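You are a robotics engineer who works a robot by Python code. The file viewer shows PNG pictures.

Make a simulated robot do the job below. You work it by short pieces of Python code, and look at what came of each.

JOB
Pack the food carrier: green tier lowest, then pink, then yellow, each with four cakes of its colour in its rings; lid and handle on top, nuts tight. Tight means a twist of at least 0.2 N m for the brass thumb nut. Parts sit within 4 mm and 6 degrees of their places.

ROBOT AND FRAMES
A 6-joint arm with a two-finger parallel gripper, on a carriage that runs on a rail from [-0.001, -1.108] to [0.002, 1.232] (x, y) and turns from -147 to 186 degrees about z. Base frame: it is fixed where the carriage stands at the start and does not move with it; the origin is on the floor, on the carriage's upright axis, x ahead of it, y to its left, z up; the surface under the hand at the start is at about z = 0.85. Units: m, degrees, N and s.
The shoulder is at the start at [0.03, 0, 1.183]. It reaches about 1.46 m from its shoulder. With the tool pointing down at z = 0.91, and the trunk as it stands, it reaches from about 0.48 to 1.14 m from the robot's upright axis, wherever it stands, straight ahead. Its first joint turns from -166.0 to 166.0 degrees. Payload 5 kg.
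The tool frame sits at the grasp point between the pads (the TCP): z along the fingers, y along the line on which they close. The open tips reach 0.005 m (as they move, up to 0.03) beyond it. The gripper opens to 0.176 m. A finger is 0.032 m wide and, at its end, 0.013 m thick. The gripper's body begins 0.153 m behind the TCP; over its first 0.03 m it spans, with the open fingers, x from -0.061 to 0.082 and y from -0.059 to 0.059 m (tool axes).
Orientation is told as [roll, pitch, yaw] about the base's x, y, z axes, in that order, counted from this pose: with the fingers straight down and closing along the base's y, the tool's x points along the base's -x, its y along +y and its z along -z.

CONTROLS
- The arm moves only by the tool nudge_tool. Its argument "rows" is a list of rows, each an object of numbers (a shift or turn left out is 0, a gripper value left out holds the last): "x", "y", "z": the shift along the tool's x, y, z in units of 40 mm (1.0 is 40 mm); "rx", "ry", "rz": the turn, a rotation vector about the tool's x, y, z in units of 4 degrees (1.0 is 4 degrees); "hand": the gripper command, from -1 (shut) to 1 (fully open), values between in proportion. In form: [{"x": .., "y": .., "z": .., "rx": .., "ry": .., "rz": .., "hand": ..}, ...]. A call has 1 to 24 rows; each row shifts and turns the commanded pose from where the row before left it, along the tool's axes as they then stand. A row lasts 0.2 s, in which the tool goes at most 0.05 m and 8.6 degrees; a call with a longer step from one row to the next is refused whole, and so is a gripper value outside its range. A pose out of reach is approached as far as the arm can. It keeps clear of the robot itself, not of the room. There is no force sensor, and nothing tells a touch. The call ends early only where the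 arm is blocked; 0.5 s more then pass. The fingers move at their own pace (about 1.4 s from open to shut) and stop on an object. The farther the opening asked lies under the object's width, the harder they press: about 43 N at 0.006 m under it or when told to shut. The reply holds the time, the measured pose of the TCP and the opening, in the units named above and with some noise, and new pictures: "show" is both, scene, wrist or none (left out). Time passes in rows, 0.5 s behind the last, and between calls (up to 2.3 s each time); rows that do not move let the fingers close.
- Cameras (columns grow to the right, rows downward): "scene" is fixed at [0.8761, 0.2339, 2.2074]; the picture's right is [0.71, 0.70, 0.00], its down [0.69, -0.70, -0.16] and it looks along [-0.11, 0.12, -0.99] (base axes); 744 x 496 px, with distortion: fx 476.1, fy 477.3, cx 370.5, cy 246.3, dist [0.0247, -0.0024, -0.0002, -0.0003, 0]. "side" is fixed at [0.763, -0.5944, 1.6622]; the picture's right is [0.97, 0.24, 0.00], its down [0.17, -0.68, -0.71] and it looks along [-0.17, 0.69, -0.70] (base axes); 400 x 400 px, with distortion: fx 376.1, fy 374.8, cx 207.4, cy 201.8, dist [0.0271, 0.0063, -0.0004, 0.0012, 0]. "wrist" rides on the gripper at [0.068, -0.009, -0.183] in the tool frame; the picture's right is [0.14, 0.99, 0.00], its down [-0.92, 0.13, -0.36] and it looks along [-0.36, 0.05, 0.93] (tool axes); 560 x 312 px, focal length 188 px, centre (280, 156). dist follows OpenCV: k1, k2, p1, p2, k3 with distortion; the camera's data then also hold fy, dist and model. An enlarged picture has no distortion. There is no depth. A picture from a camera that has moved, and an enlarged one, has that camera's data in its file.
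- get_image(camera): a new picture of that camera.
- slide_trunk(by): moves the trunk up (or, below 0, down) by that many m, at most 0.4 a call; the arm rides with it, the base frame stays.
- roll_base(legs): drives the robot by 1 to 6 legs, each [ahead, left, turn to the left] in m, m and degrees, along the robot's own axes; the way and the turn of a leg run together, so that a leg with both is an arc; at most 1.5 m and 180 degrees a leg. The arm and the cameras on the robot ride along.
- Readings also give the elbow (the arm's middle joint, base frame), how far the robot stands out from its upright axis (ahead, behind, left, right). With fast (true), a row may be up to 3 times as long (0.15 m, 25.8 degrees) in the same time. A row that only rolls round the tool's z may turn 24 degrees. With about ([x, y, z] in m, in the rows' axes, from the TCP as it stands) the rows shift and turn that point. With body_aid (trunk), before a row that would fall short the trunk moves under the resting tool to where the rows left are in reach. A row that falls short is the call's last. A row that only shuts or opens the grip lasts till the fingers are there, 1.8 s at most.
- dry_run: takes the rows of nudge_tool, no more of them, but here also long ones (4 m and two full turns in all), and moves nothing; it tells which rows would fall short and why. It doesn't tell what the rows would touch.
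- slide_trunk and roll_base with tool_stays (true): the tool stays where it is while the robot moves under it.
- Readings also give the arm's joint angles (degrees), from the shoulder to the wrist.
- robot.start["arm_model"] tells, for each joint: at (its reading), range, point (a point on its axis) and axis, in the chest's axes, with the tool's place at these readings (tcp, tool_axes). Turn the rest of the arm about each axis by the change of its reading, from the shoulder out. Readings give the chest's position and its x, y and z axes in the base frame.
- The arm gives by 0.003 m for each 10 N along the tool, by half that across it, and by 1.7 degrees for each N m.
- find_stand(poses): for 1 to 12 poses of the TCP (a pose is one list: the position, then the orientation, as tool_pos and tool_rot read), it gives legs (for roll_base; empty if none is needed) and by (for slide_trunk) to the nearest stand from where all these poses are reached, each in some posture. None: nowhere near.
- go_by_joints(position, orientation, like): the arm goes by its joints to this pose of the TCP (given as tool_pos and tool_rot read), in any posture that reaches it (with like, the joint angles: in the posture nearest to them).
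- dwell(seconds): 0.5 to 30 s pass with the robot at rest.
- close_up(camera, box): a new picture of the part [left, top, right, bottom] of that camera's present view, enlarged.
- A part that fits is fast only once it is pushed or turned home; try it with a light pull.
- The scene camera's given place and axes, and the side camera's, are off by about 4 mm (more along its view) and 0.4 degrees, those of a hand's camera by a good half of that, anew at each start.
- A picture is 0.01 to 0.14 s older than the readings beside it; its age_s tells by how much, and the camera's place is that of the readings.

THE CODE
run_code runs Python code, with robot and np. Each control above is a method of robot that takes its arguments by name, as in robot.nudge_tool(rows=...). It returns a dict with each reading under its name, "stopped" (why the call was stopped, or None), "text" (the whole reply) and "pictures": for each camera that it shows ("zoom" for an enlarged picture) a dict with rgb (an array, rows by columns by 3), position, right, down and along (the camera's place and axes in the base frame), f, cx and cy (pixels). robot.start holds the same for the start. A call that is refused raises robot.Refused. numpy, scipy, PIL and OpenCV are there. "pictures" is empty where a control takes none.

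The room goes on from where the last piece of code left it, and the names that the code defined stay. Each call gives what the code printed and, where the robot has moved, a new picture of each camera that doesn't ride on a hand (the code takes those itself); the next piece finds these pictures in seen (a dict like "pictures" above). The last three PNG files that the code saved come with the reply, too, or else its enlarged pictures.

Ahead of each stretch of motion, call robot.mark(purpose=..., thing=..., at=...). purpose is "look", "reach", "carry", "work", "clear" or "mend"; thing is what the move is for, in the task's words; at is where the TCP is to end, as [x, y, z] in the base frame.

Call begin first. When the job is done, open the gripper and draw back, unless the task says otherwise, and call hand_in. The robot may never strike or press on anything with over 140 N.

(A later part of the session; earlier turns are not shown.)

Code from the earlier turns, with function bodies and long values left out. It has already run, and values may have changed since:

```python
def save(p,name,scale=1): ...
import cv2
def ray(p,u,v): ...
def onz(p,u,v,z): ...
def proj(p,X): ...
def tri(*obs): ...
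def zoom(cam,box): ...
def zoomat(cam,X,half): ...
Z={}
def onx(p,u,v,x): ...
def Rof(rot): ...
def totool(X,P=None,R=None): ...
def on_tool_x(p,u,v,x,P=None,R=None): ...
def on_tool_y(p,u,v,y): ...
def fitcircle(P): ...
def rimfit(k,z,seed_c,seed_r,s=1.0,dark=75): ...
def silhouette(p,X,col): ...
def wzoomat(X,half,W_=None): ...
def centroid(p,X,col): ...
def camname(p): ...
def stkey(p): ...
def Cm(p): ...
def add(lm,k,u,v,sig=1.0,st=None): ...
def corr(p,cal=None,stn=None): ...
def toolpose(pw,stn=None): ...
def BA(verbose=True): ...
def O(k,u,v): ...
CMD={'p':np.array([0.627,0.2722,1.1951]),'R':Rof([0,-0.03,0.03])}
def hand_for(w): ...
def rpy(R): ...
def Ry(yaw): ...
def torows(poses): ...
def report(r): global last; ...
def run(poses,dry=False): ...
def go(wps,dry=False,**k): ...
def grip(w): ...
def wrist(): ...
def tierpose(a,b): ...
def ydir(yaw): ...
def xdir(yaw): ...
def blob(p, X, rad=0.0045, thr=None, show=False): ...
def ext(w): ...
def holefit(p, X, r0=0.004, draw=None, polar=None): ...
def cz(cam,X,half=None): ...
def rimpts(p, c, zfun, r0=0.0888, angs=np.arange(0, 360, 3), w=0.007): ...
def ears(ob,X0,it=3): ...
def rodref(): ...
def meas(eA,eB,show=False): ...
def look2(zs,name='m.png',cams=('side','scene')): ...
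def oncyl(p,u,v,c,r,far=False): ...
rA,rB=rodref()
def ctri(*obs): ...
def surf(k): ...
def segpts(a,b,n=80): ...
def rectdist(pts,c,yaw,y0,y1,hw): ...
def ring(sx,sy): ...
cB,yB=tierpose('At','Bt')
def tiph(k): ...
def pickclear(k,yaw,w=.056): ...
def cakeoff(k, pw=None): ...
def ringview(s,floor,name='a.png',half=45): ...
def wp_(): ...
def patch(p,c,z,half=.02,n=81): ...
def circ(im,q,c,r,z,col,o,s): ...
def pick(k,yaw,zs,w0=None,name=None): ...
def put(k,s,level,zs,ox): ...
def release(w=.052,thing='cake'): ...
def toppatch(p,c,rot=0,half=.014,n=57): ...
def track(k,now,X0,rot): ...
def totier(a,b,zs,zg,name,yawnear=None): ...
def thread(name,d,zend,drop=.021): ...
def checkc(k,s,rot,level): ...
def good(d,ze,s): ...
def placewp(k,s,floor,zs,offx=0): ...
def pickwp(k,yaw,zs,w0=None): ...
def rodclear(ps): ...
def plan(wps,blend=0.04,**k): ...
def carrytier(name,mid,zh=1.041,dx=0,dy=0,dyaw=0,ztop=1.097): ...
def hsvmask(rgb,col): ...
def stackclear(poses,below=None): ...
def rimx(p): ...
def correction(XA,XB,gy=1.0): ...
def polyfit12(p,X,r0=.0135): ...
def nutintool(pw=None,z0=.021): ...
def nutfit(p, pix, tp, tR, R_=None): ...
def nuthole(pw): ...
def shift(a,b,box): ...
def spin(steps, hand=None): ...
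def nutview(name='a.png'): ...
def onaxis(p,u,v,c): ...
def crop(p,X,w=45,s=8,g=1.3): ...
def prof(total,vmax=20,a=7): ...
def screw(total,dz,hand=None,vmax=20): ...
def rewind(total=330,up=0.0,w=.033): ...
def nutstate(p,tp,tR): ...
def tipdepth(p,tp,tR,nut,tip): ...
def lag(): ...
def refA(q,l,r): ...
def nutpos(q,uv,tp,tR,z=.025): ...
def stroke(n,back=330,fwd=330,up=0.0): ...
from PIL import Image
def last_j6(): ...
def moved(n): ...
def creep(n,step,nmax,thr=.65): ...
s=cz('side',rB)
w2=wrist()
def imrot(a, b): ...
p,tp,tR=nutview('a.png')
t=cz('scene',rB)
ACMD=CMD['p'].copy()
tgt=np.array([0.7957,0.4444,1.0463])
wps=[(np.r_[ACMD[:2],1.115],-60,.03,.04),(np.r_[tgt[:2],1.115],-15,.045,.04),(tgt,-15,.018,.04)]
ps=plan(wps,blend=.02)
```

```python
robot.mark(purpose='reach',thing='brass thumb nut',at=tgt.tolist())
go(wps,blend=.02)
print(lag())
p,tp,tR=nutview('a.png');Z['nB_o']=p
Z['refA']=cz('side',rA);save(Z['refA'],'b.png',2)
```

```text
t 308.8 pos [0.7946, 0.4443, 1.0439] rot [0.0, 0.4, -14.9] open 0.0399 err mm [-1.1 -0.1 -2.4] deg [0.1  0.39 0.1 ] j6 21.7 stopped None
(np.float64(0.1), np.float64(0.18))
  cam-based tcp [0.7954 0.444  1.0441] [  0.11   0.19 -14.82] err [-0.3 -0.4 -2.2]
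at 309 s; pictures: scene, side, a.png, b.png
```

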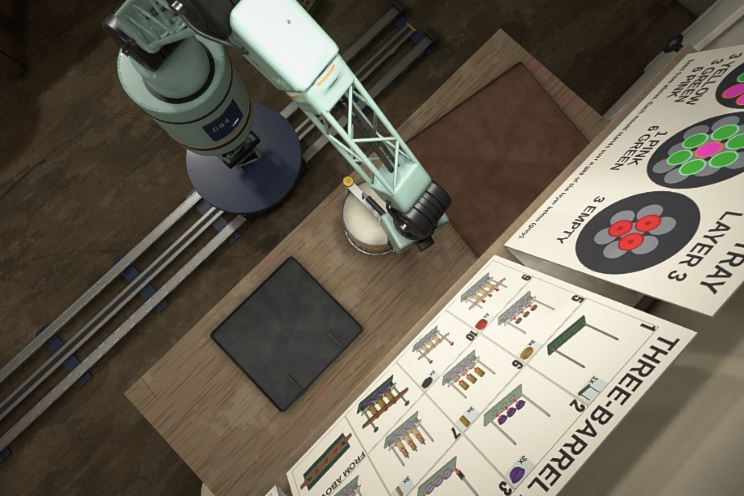

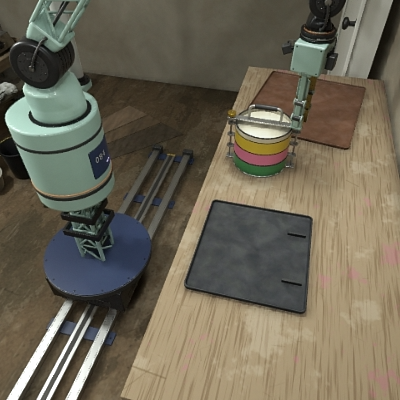

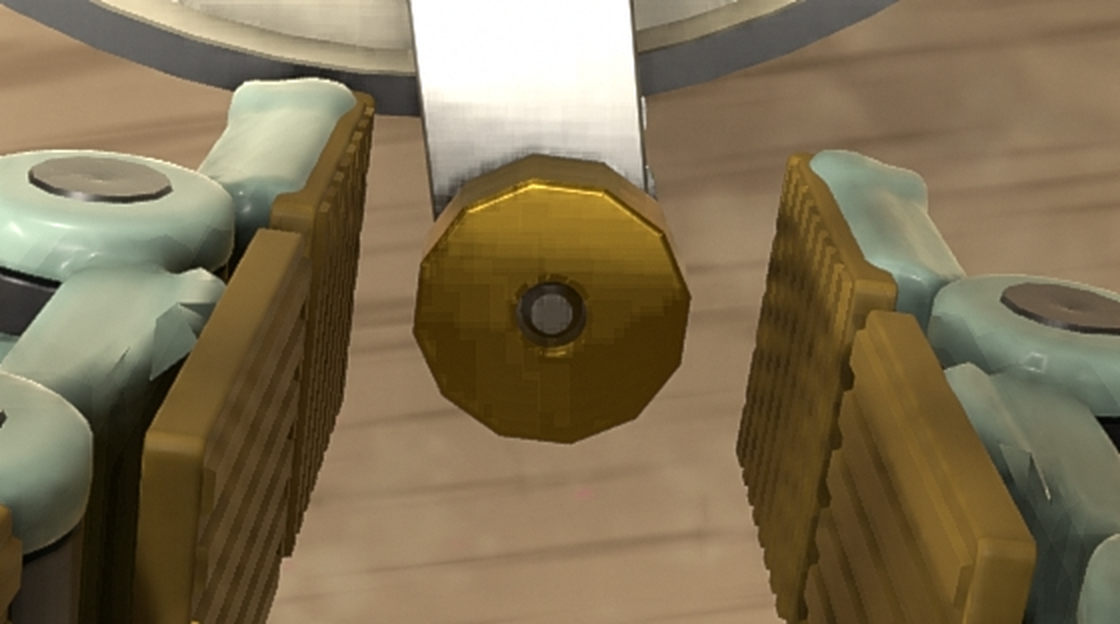

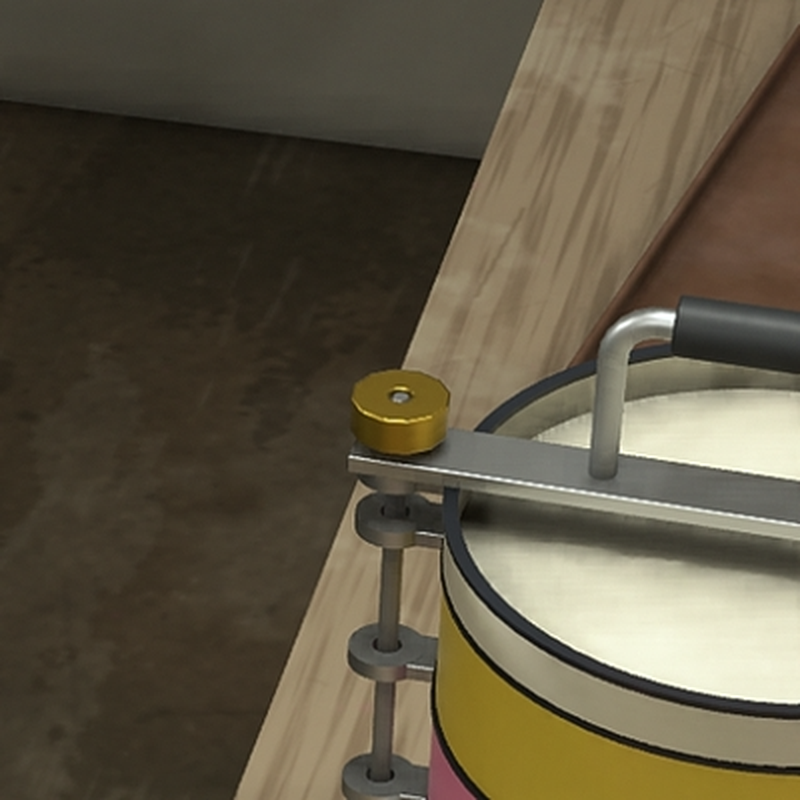

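```python
robot.mark(purpose='work',thing='brass thumb nut',at=CMD['p'].tolist())
grip(0);print(lag())
creep('B',20,5,thr=.8)
p,tp,tR=nutview('a.png');Z['nB_t']=p;Z['wB_tight']=wrist()
save(cz('side',rA),'b.png',2)
```

```text
t 309.6 pos [0.7948, 0.4443, 1.0433] rot [-0.2, 0.0, -15.0] open 0.026 err mm [-0.9 -0.1 -3. ] deg [-0.19  0.05  0.  ] j6 22.2 stopped None
(np.float64(0.0), np.float64(0.08))
t 310.6 pos [0.7949, 0.4446, 1.0432] rot [-0.1, 0.0, -34.5] open 0.0246 err mm [-0.8  0.2 -3. ] deg [-0.08  0.06  0.5 ] j6 41.7 stopped None
    1596.6 (np.float64(0.5), np.float64(0.56)) (array([0.25, 0.25]), 0.988)
t 311.9 pos [0.7955, 0.4448, 1.0446] rot [-0.2, 0.0, -54.5] open 0.0254 err mm [-0.2  0.4 -1.6] deg [-0.12  0.16  0.5 ] j6 61.6 stopped None
    1616.6 (np.float64(0.5), np.float64(0.72)) (array([0., 0.]), 0.99)
t 312.9 pos [0.7958, 0.4447, 1.0451] rot [-0.2, 0.0, -73.5] open 0.0258 err mm [ 0.1  0.3 -1. ] deg [-0.05  0.19  1.5 ] j6 80.5 stopped None
    1636.6 (np.float64(1.5), np.float64(1.58)) (array([ 0.5 , -0.25]), 0.986)
  cam-based tcp [0.7954 0.4433 1.0448] [ -0.26  -0.05 -73.42] err [-0.3 -1.1 -1.3]
at 313 s; pictures: scene, side, a.png, b.png
```

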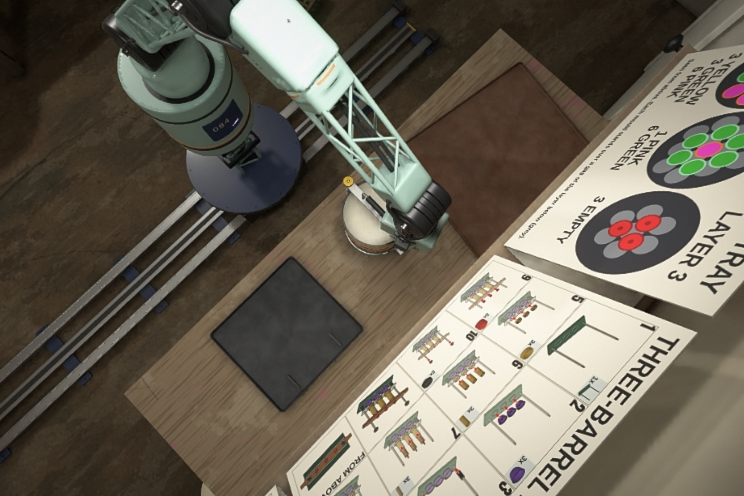

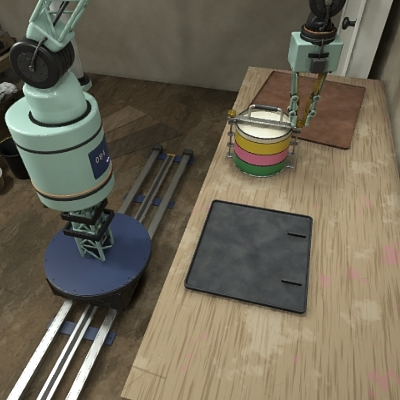

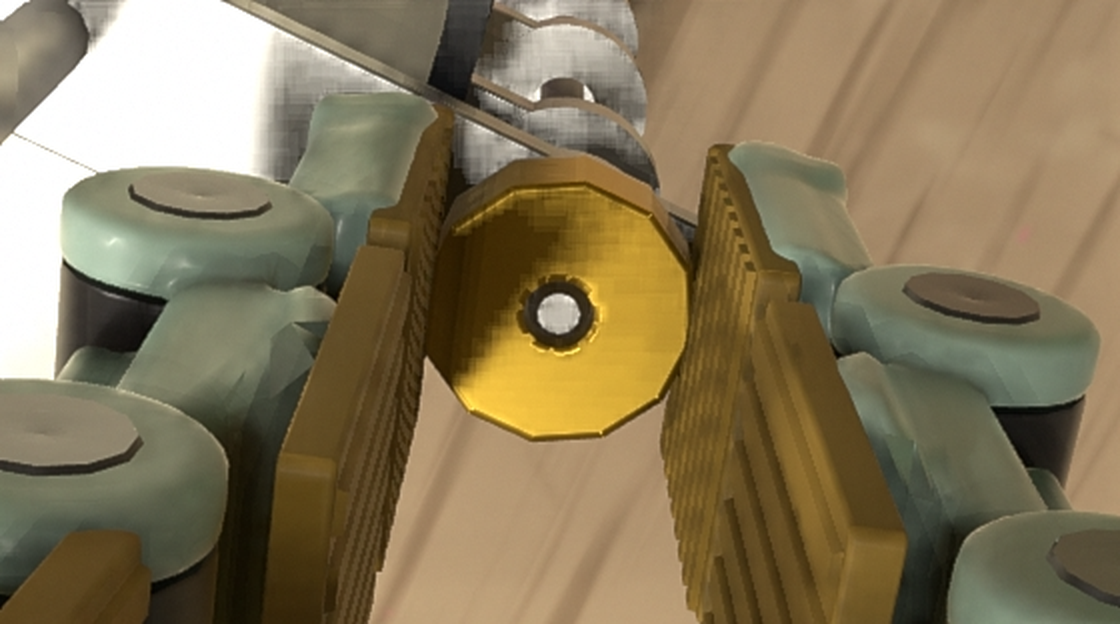

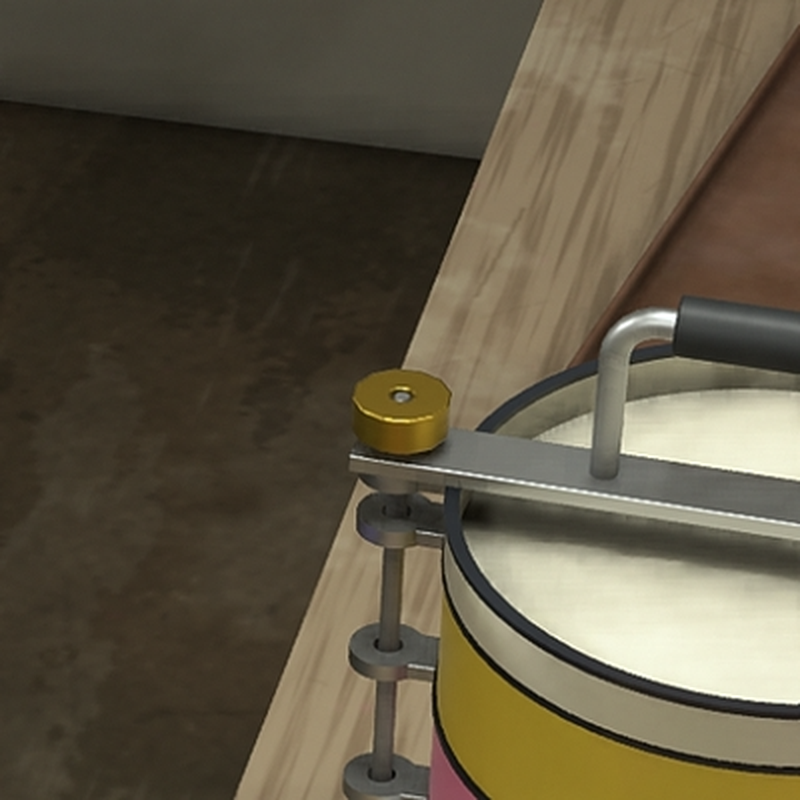

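```python
release(.038,'brass thumb nut')
print(lag())
w2=wrist();print('spring-back',imrot(Z['wB_tight'],w2))
p,tp,tR=nutview('a.png')
now=cz('side',rA);save(now,'b.png',2)
def sub(a,b,box):
    x0,y0,x1,y1=box
    A=np.asarray(a['rgb']).astype('float32').mean(2);B=np.asarray(b['rgb']).astype('float32').mean(2)
    W=np.array([[1,0,x0],[0,1,y0]],'float32')
    c,W=cv2.findTransformECC(A[y0:y1,x0:x1].copy(),B,W,cv2.MOTION_TRANSLATION,(3,100,1e-6),None,3)
    return np.round([W[0,2]-x0,W[1,2]-y0],2),round(c,3)
for nm,b in dict(nut=(172,180,228,222),barend=(170,226,215,246),post=(290,150,350,245),ear1=(174,248,222,278),ear2=(170,308,220,345),rim=(240,290,330,370),table=(250,20,330,120)).items():
    print(nm,sub(Z['refA'],now,b))
```

```text
t 314.4 pos [0.7959, 0.4447, 1.0448] rot [-0.1, 0.0, -75.2] open 0.0384 err mm [ 0.2  0.3 -1.3] deg [-0.03  0.1  -0.2 ] j6 82.0 stopped None
(np.float64(-0.2), np.float64(0.03))
spring-back (np.float64(1.6276436117280881), 144, 299)
  cam-based tcp [0.7956 0.4439 1.0446] [ -0.14  -0.04 -74.97] err [-0.1 -0.5 -1.5]
nut (array([ 0.53, -0.24], dtype=float32), 0.994)
barend (array([ 0.47, -0.24], dtype=float32), 0.986)
post (array([ 0.64, -0.03], dtype=float32), 0.999)
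ear1 (array([ 0.6 , -0.19], dtype=float32), 0.994)
ear2 (array([ 0.53, -0.21], dtype=float32), 0.996)
rim (array([0.66, 0.07], dtype=float32), 0.999)
table (array([0.  , 0.02], dtype=float32), 0.998)
at 314 s; pictures: scene, side, a.png, b.png
```

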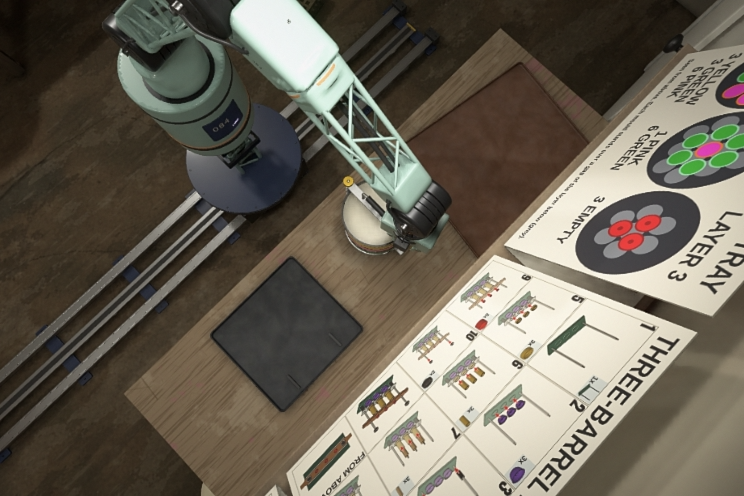

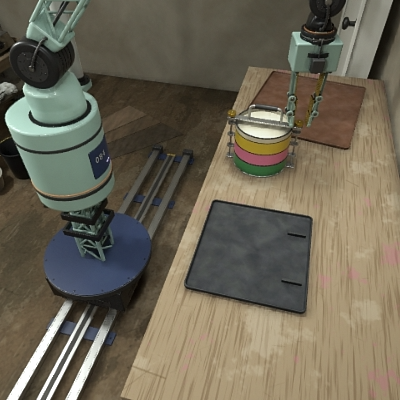

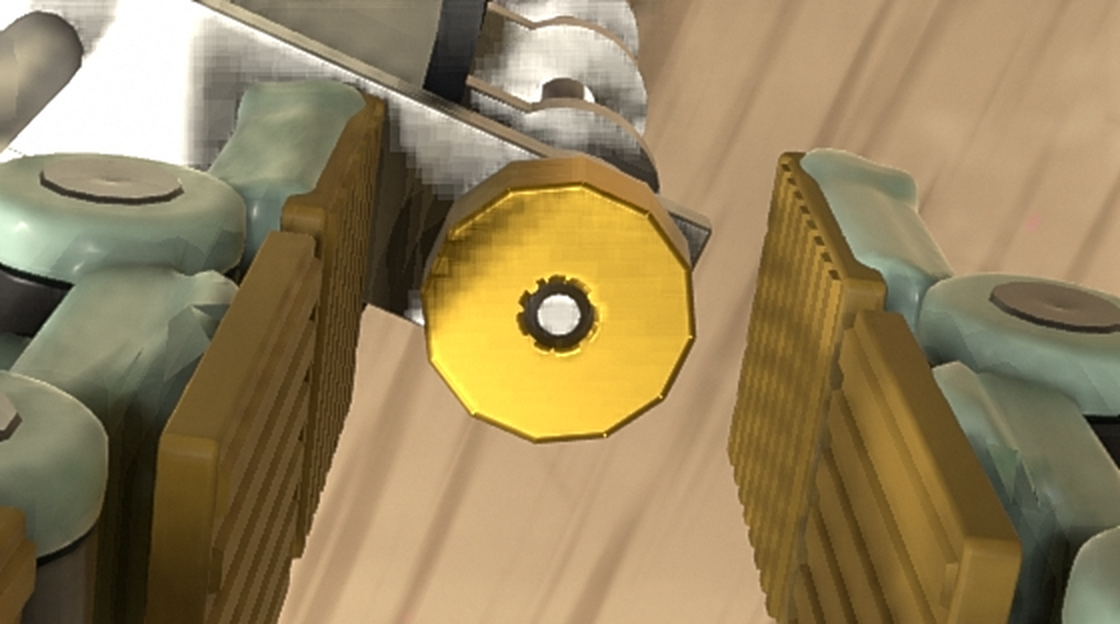

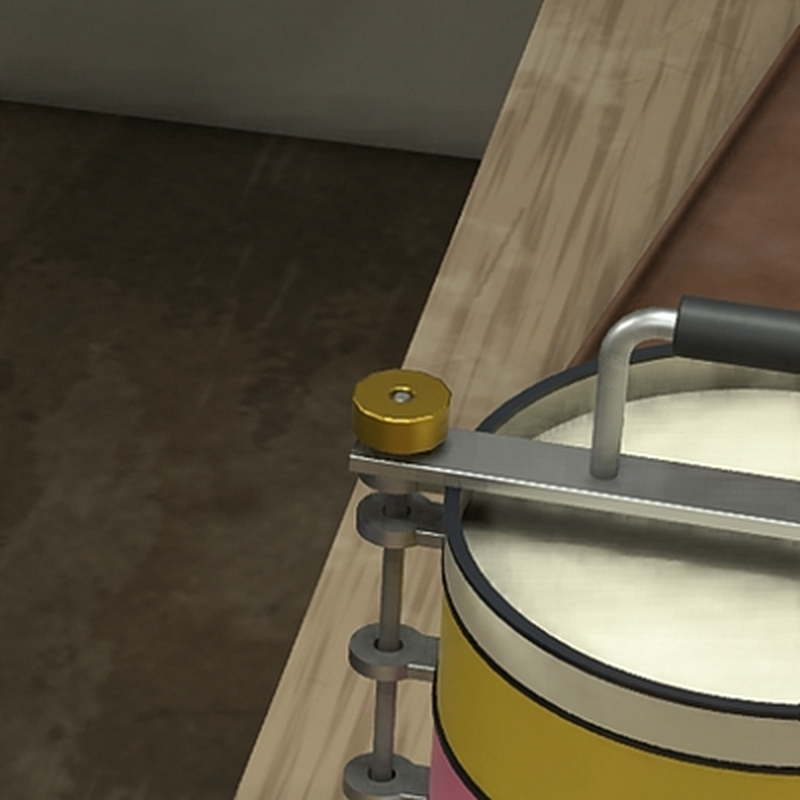

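```python
end=np.array([0.69,0.60,1.18])
robot.mark(purpose='clear',thing='brass thumb nut',at=end.tolist())
go([(np.r_[CMD['p'][:2],1.115],-75,.03,.045),(end,-60,.045,.09)],blend=.03)
t=cz('scene',[cB[0],cB[1],0.97]);save(t,'a.png',2)
s=cz('side',[cB[0],cB[1],0.96],half=48);save(s,'b.png',2)
save(wrist(),'c.png',2)
```

```text
t 316.8 pos [0.6894, 0.6017, 1.1787] rot [0.1, -0.2, -59.9] open 0.0905 err mm [-0.6  1.7 -1.3] deg [-0.12 -0.19  0.1 ] j6 81.0 stopped None
at 317 s; pictures: scene, side, a.png, b.png, c.png
```

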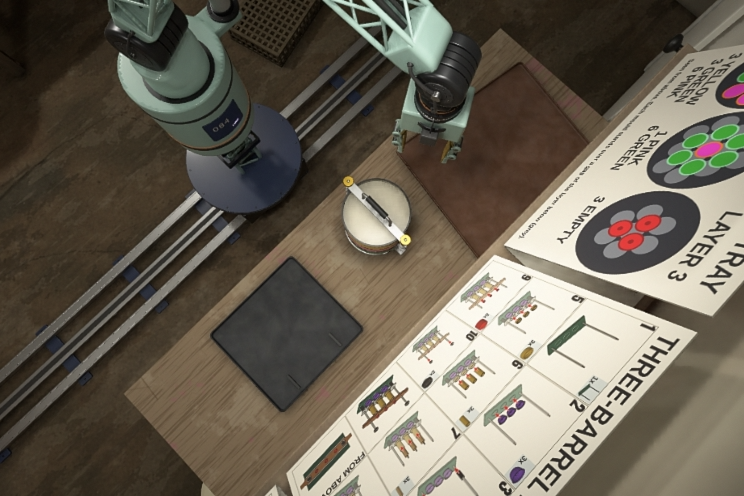

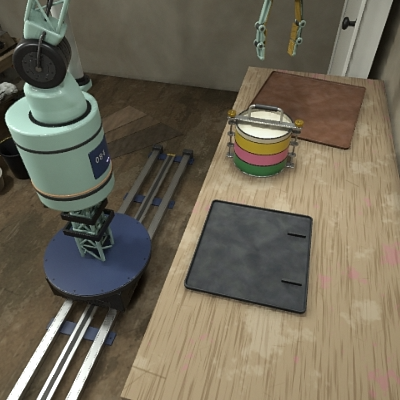

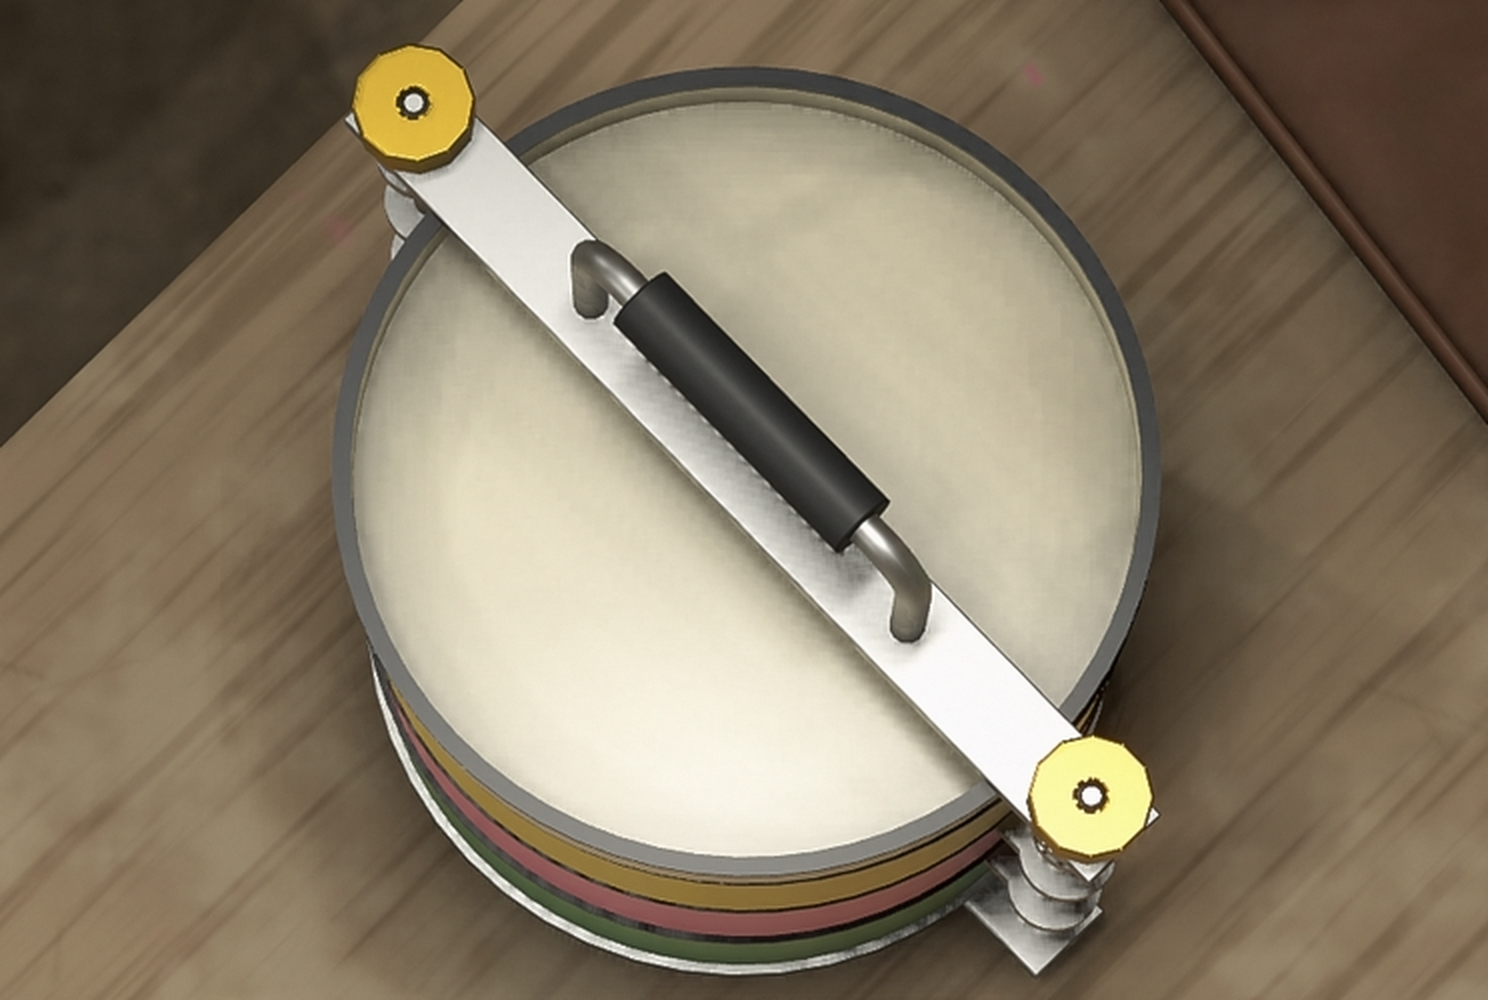

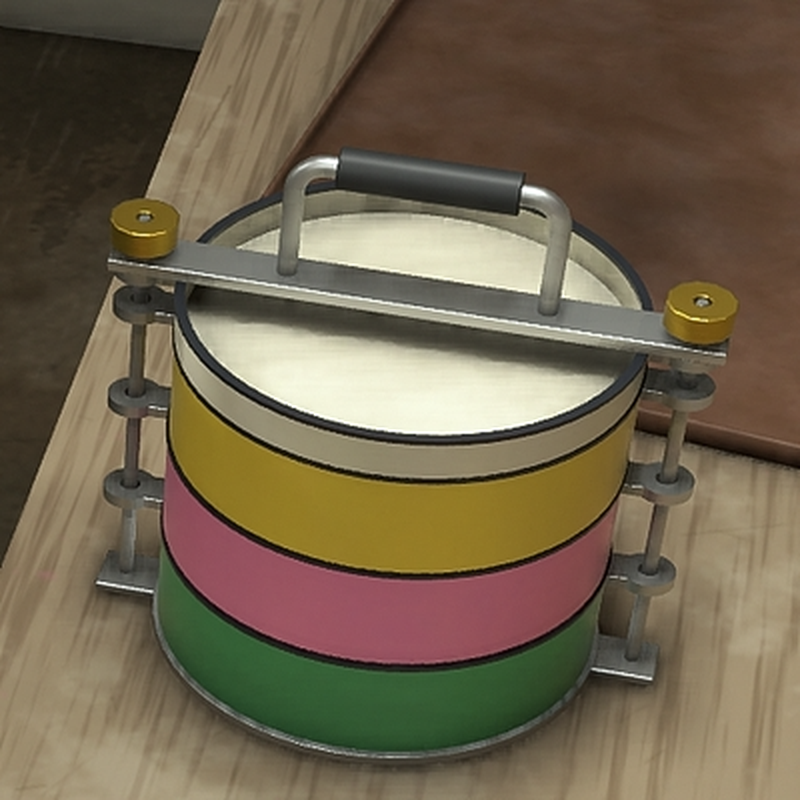

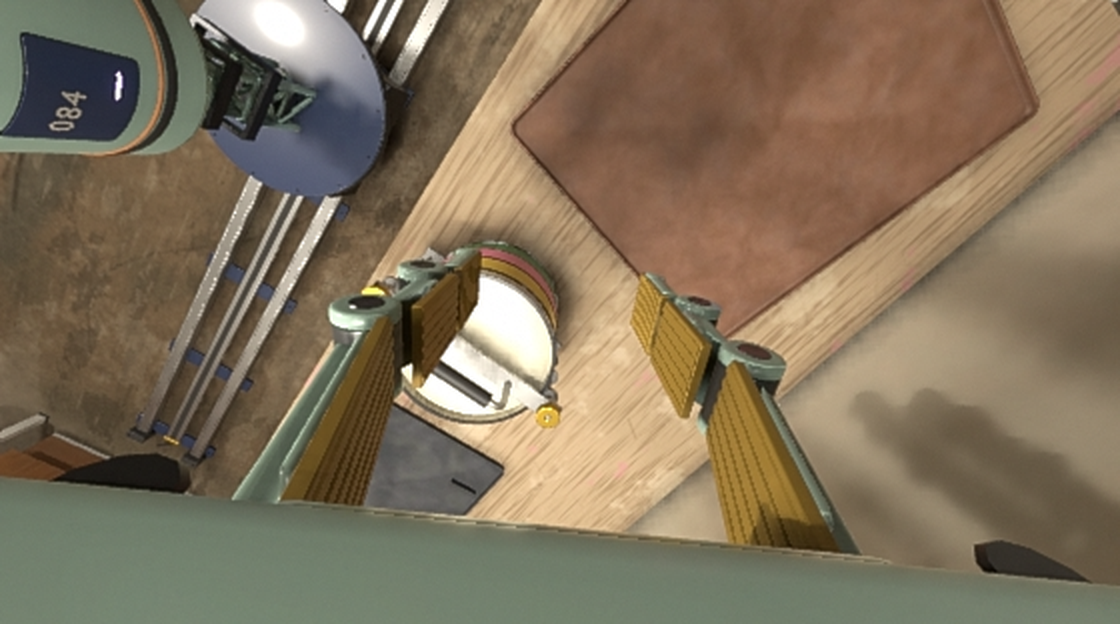

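```python
a=np.asarray(robot.start['pictures']['scene']['rgb']);b=np.asarray(seen['scene']['rgb'])
Image.fromarray(np.vstack([a,b]).astype('uint8')).save('a.png')
Image.fromarray(cv2.resize(((a.astype(float)+b)/2).astype('uint8'),None,fx=2,fy=2)).save('b.png')
```

```text
at 317 s; pictures: a.png, b.png
```

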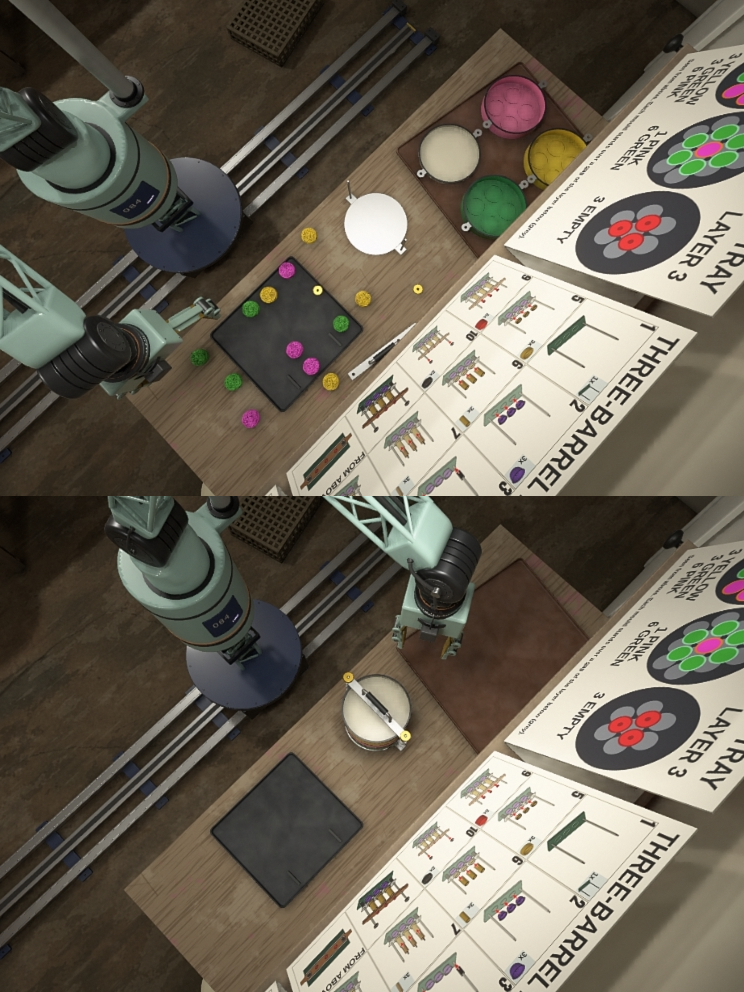

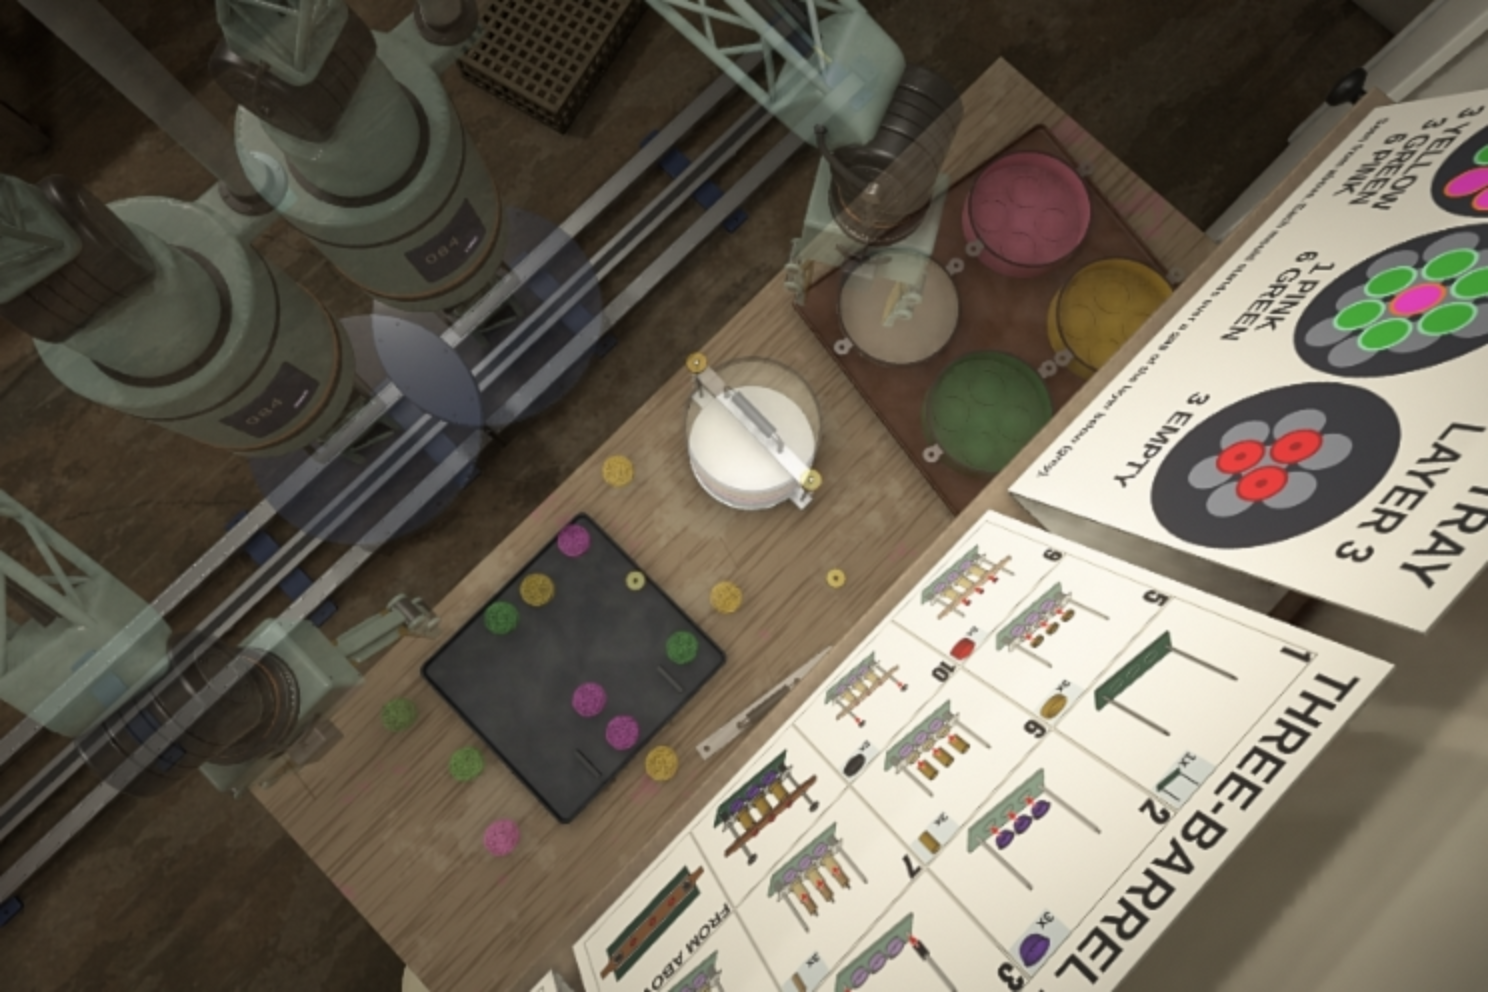

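Request:
hand_in()

```text
Handed in.
```

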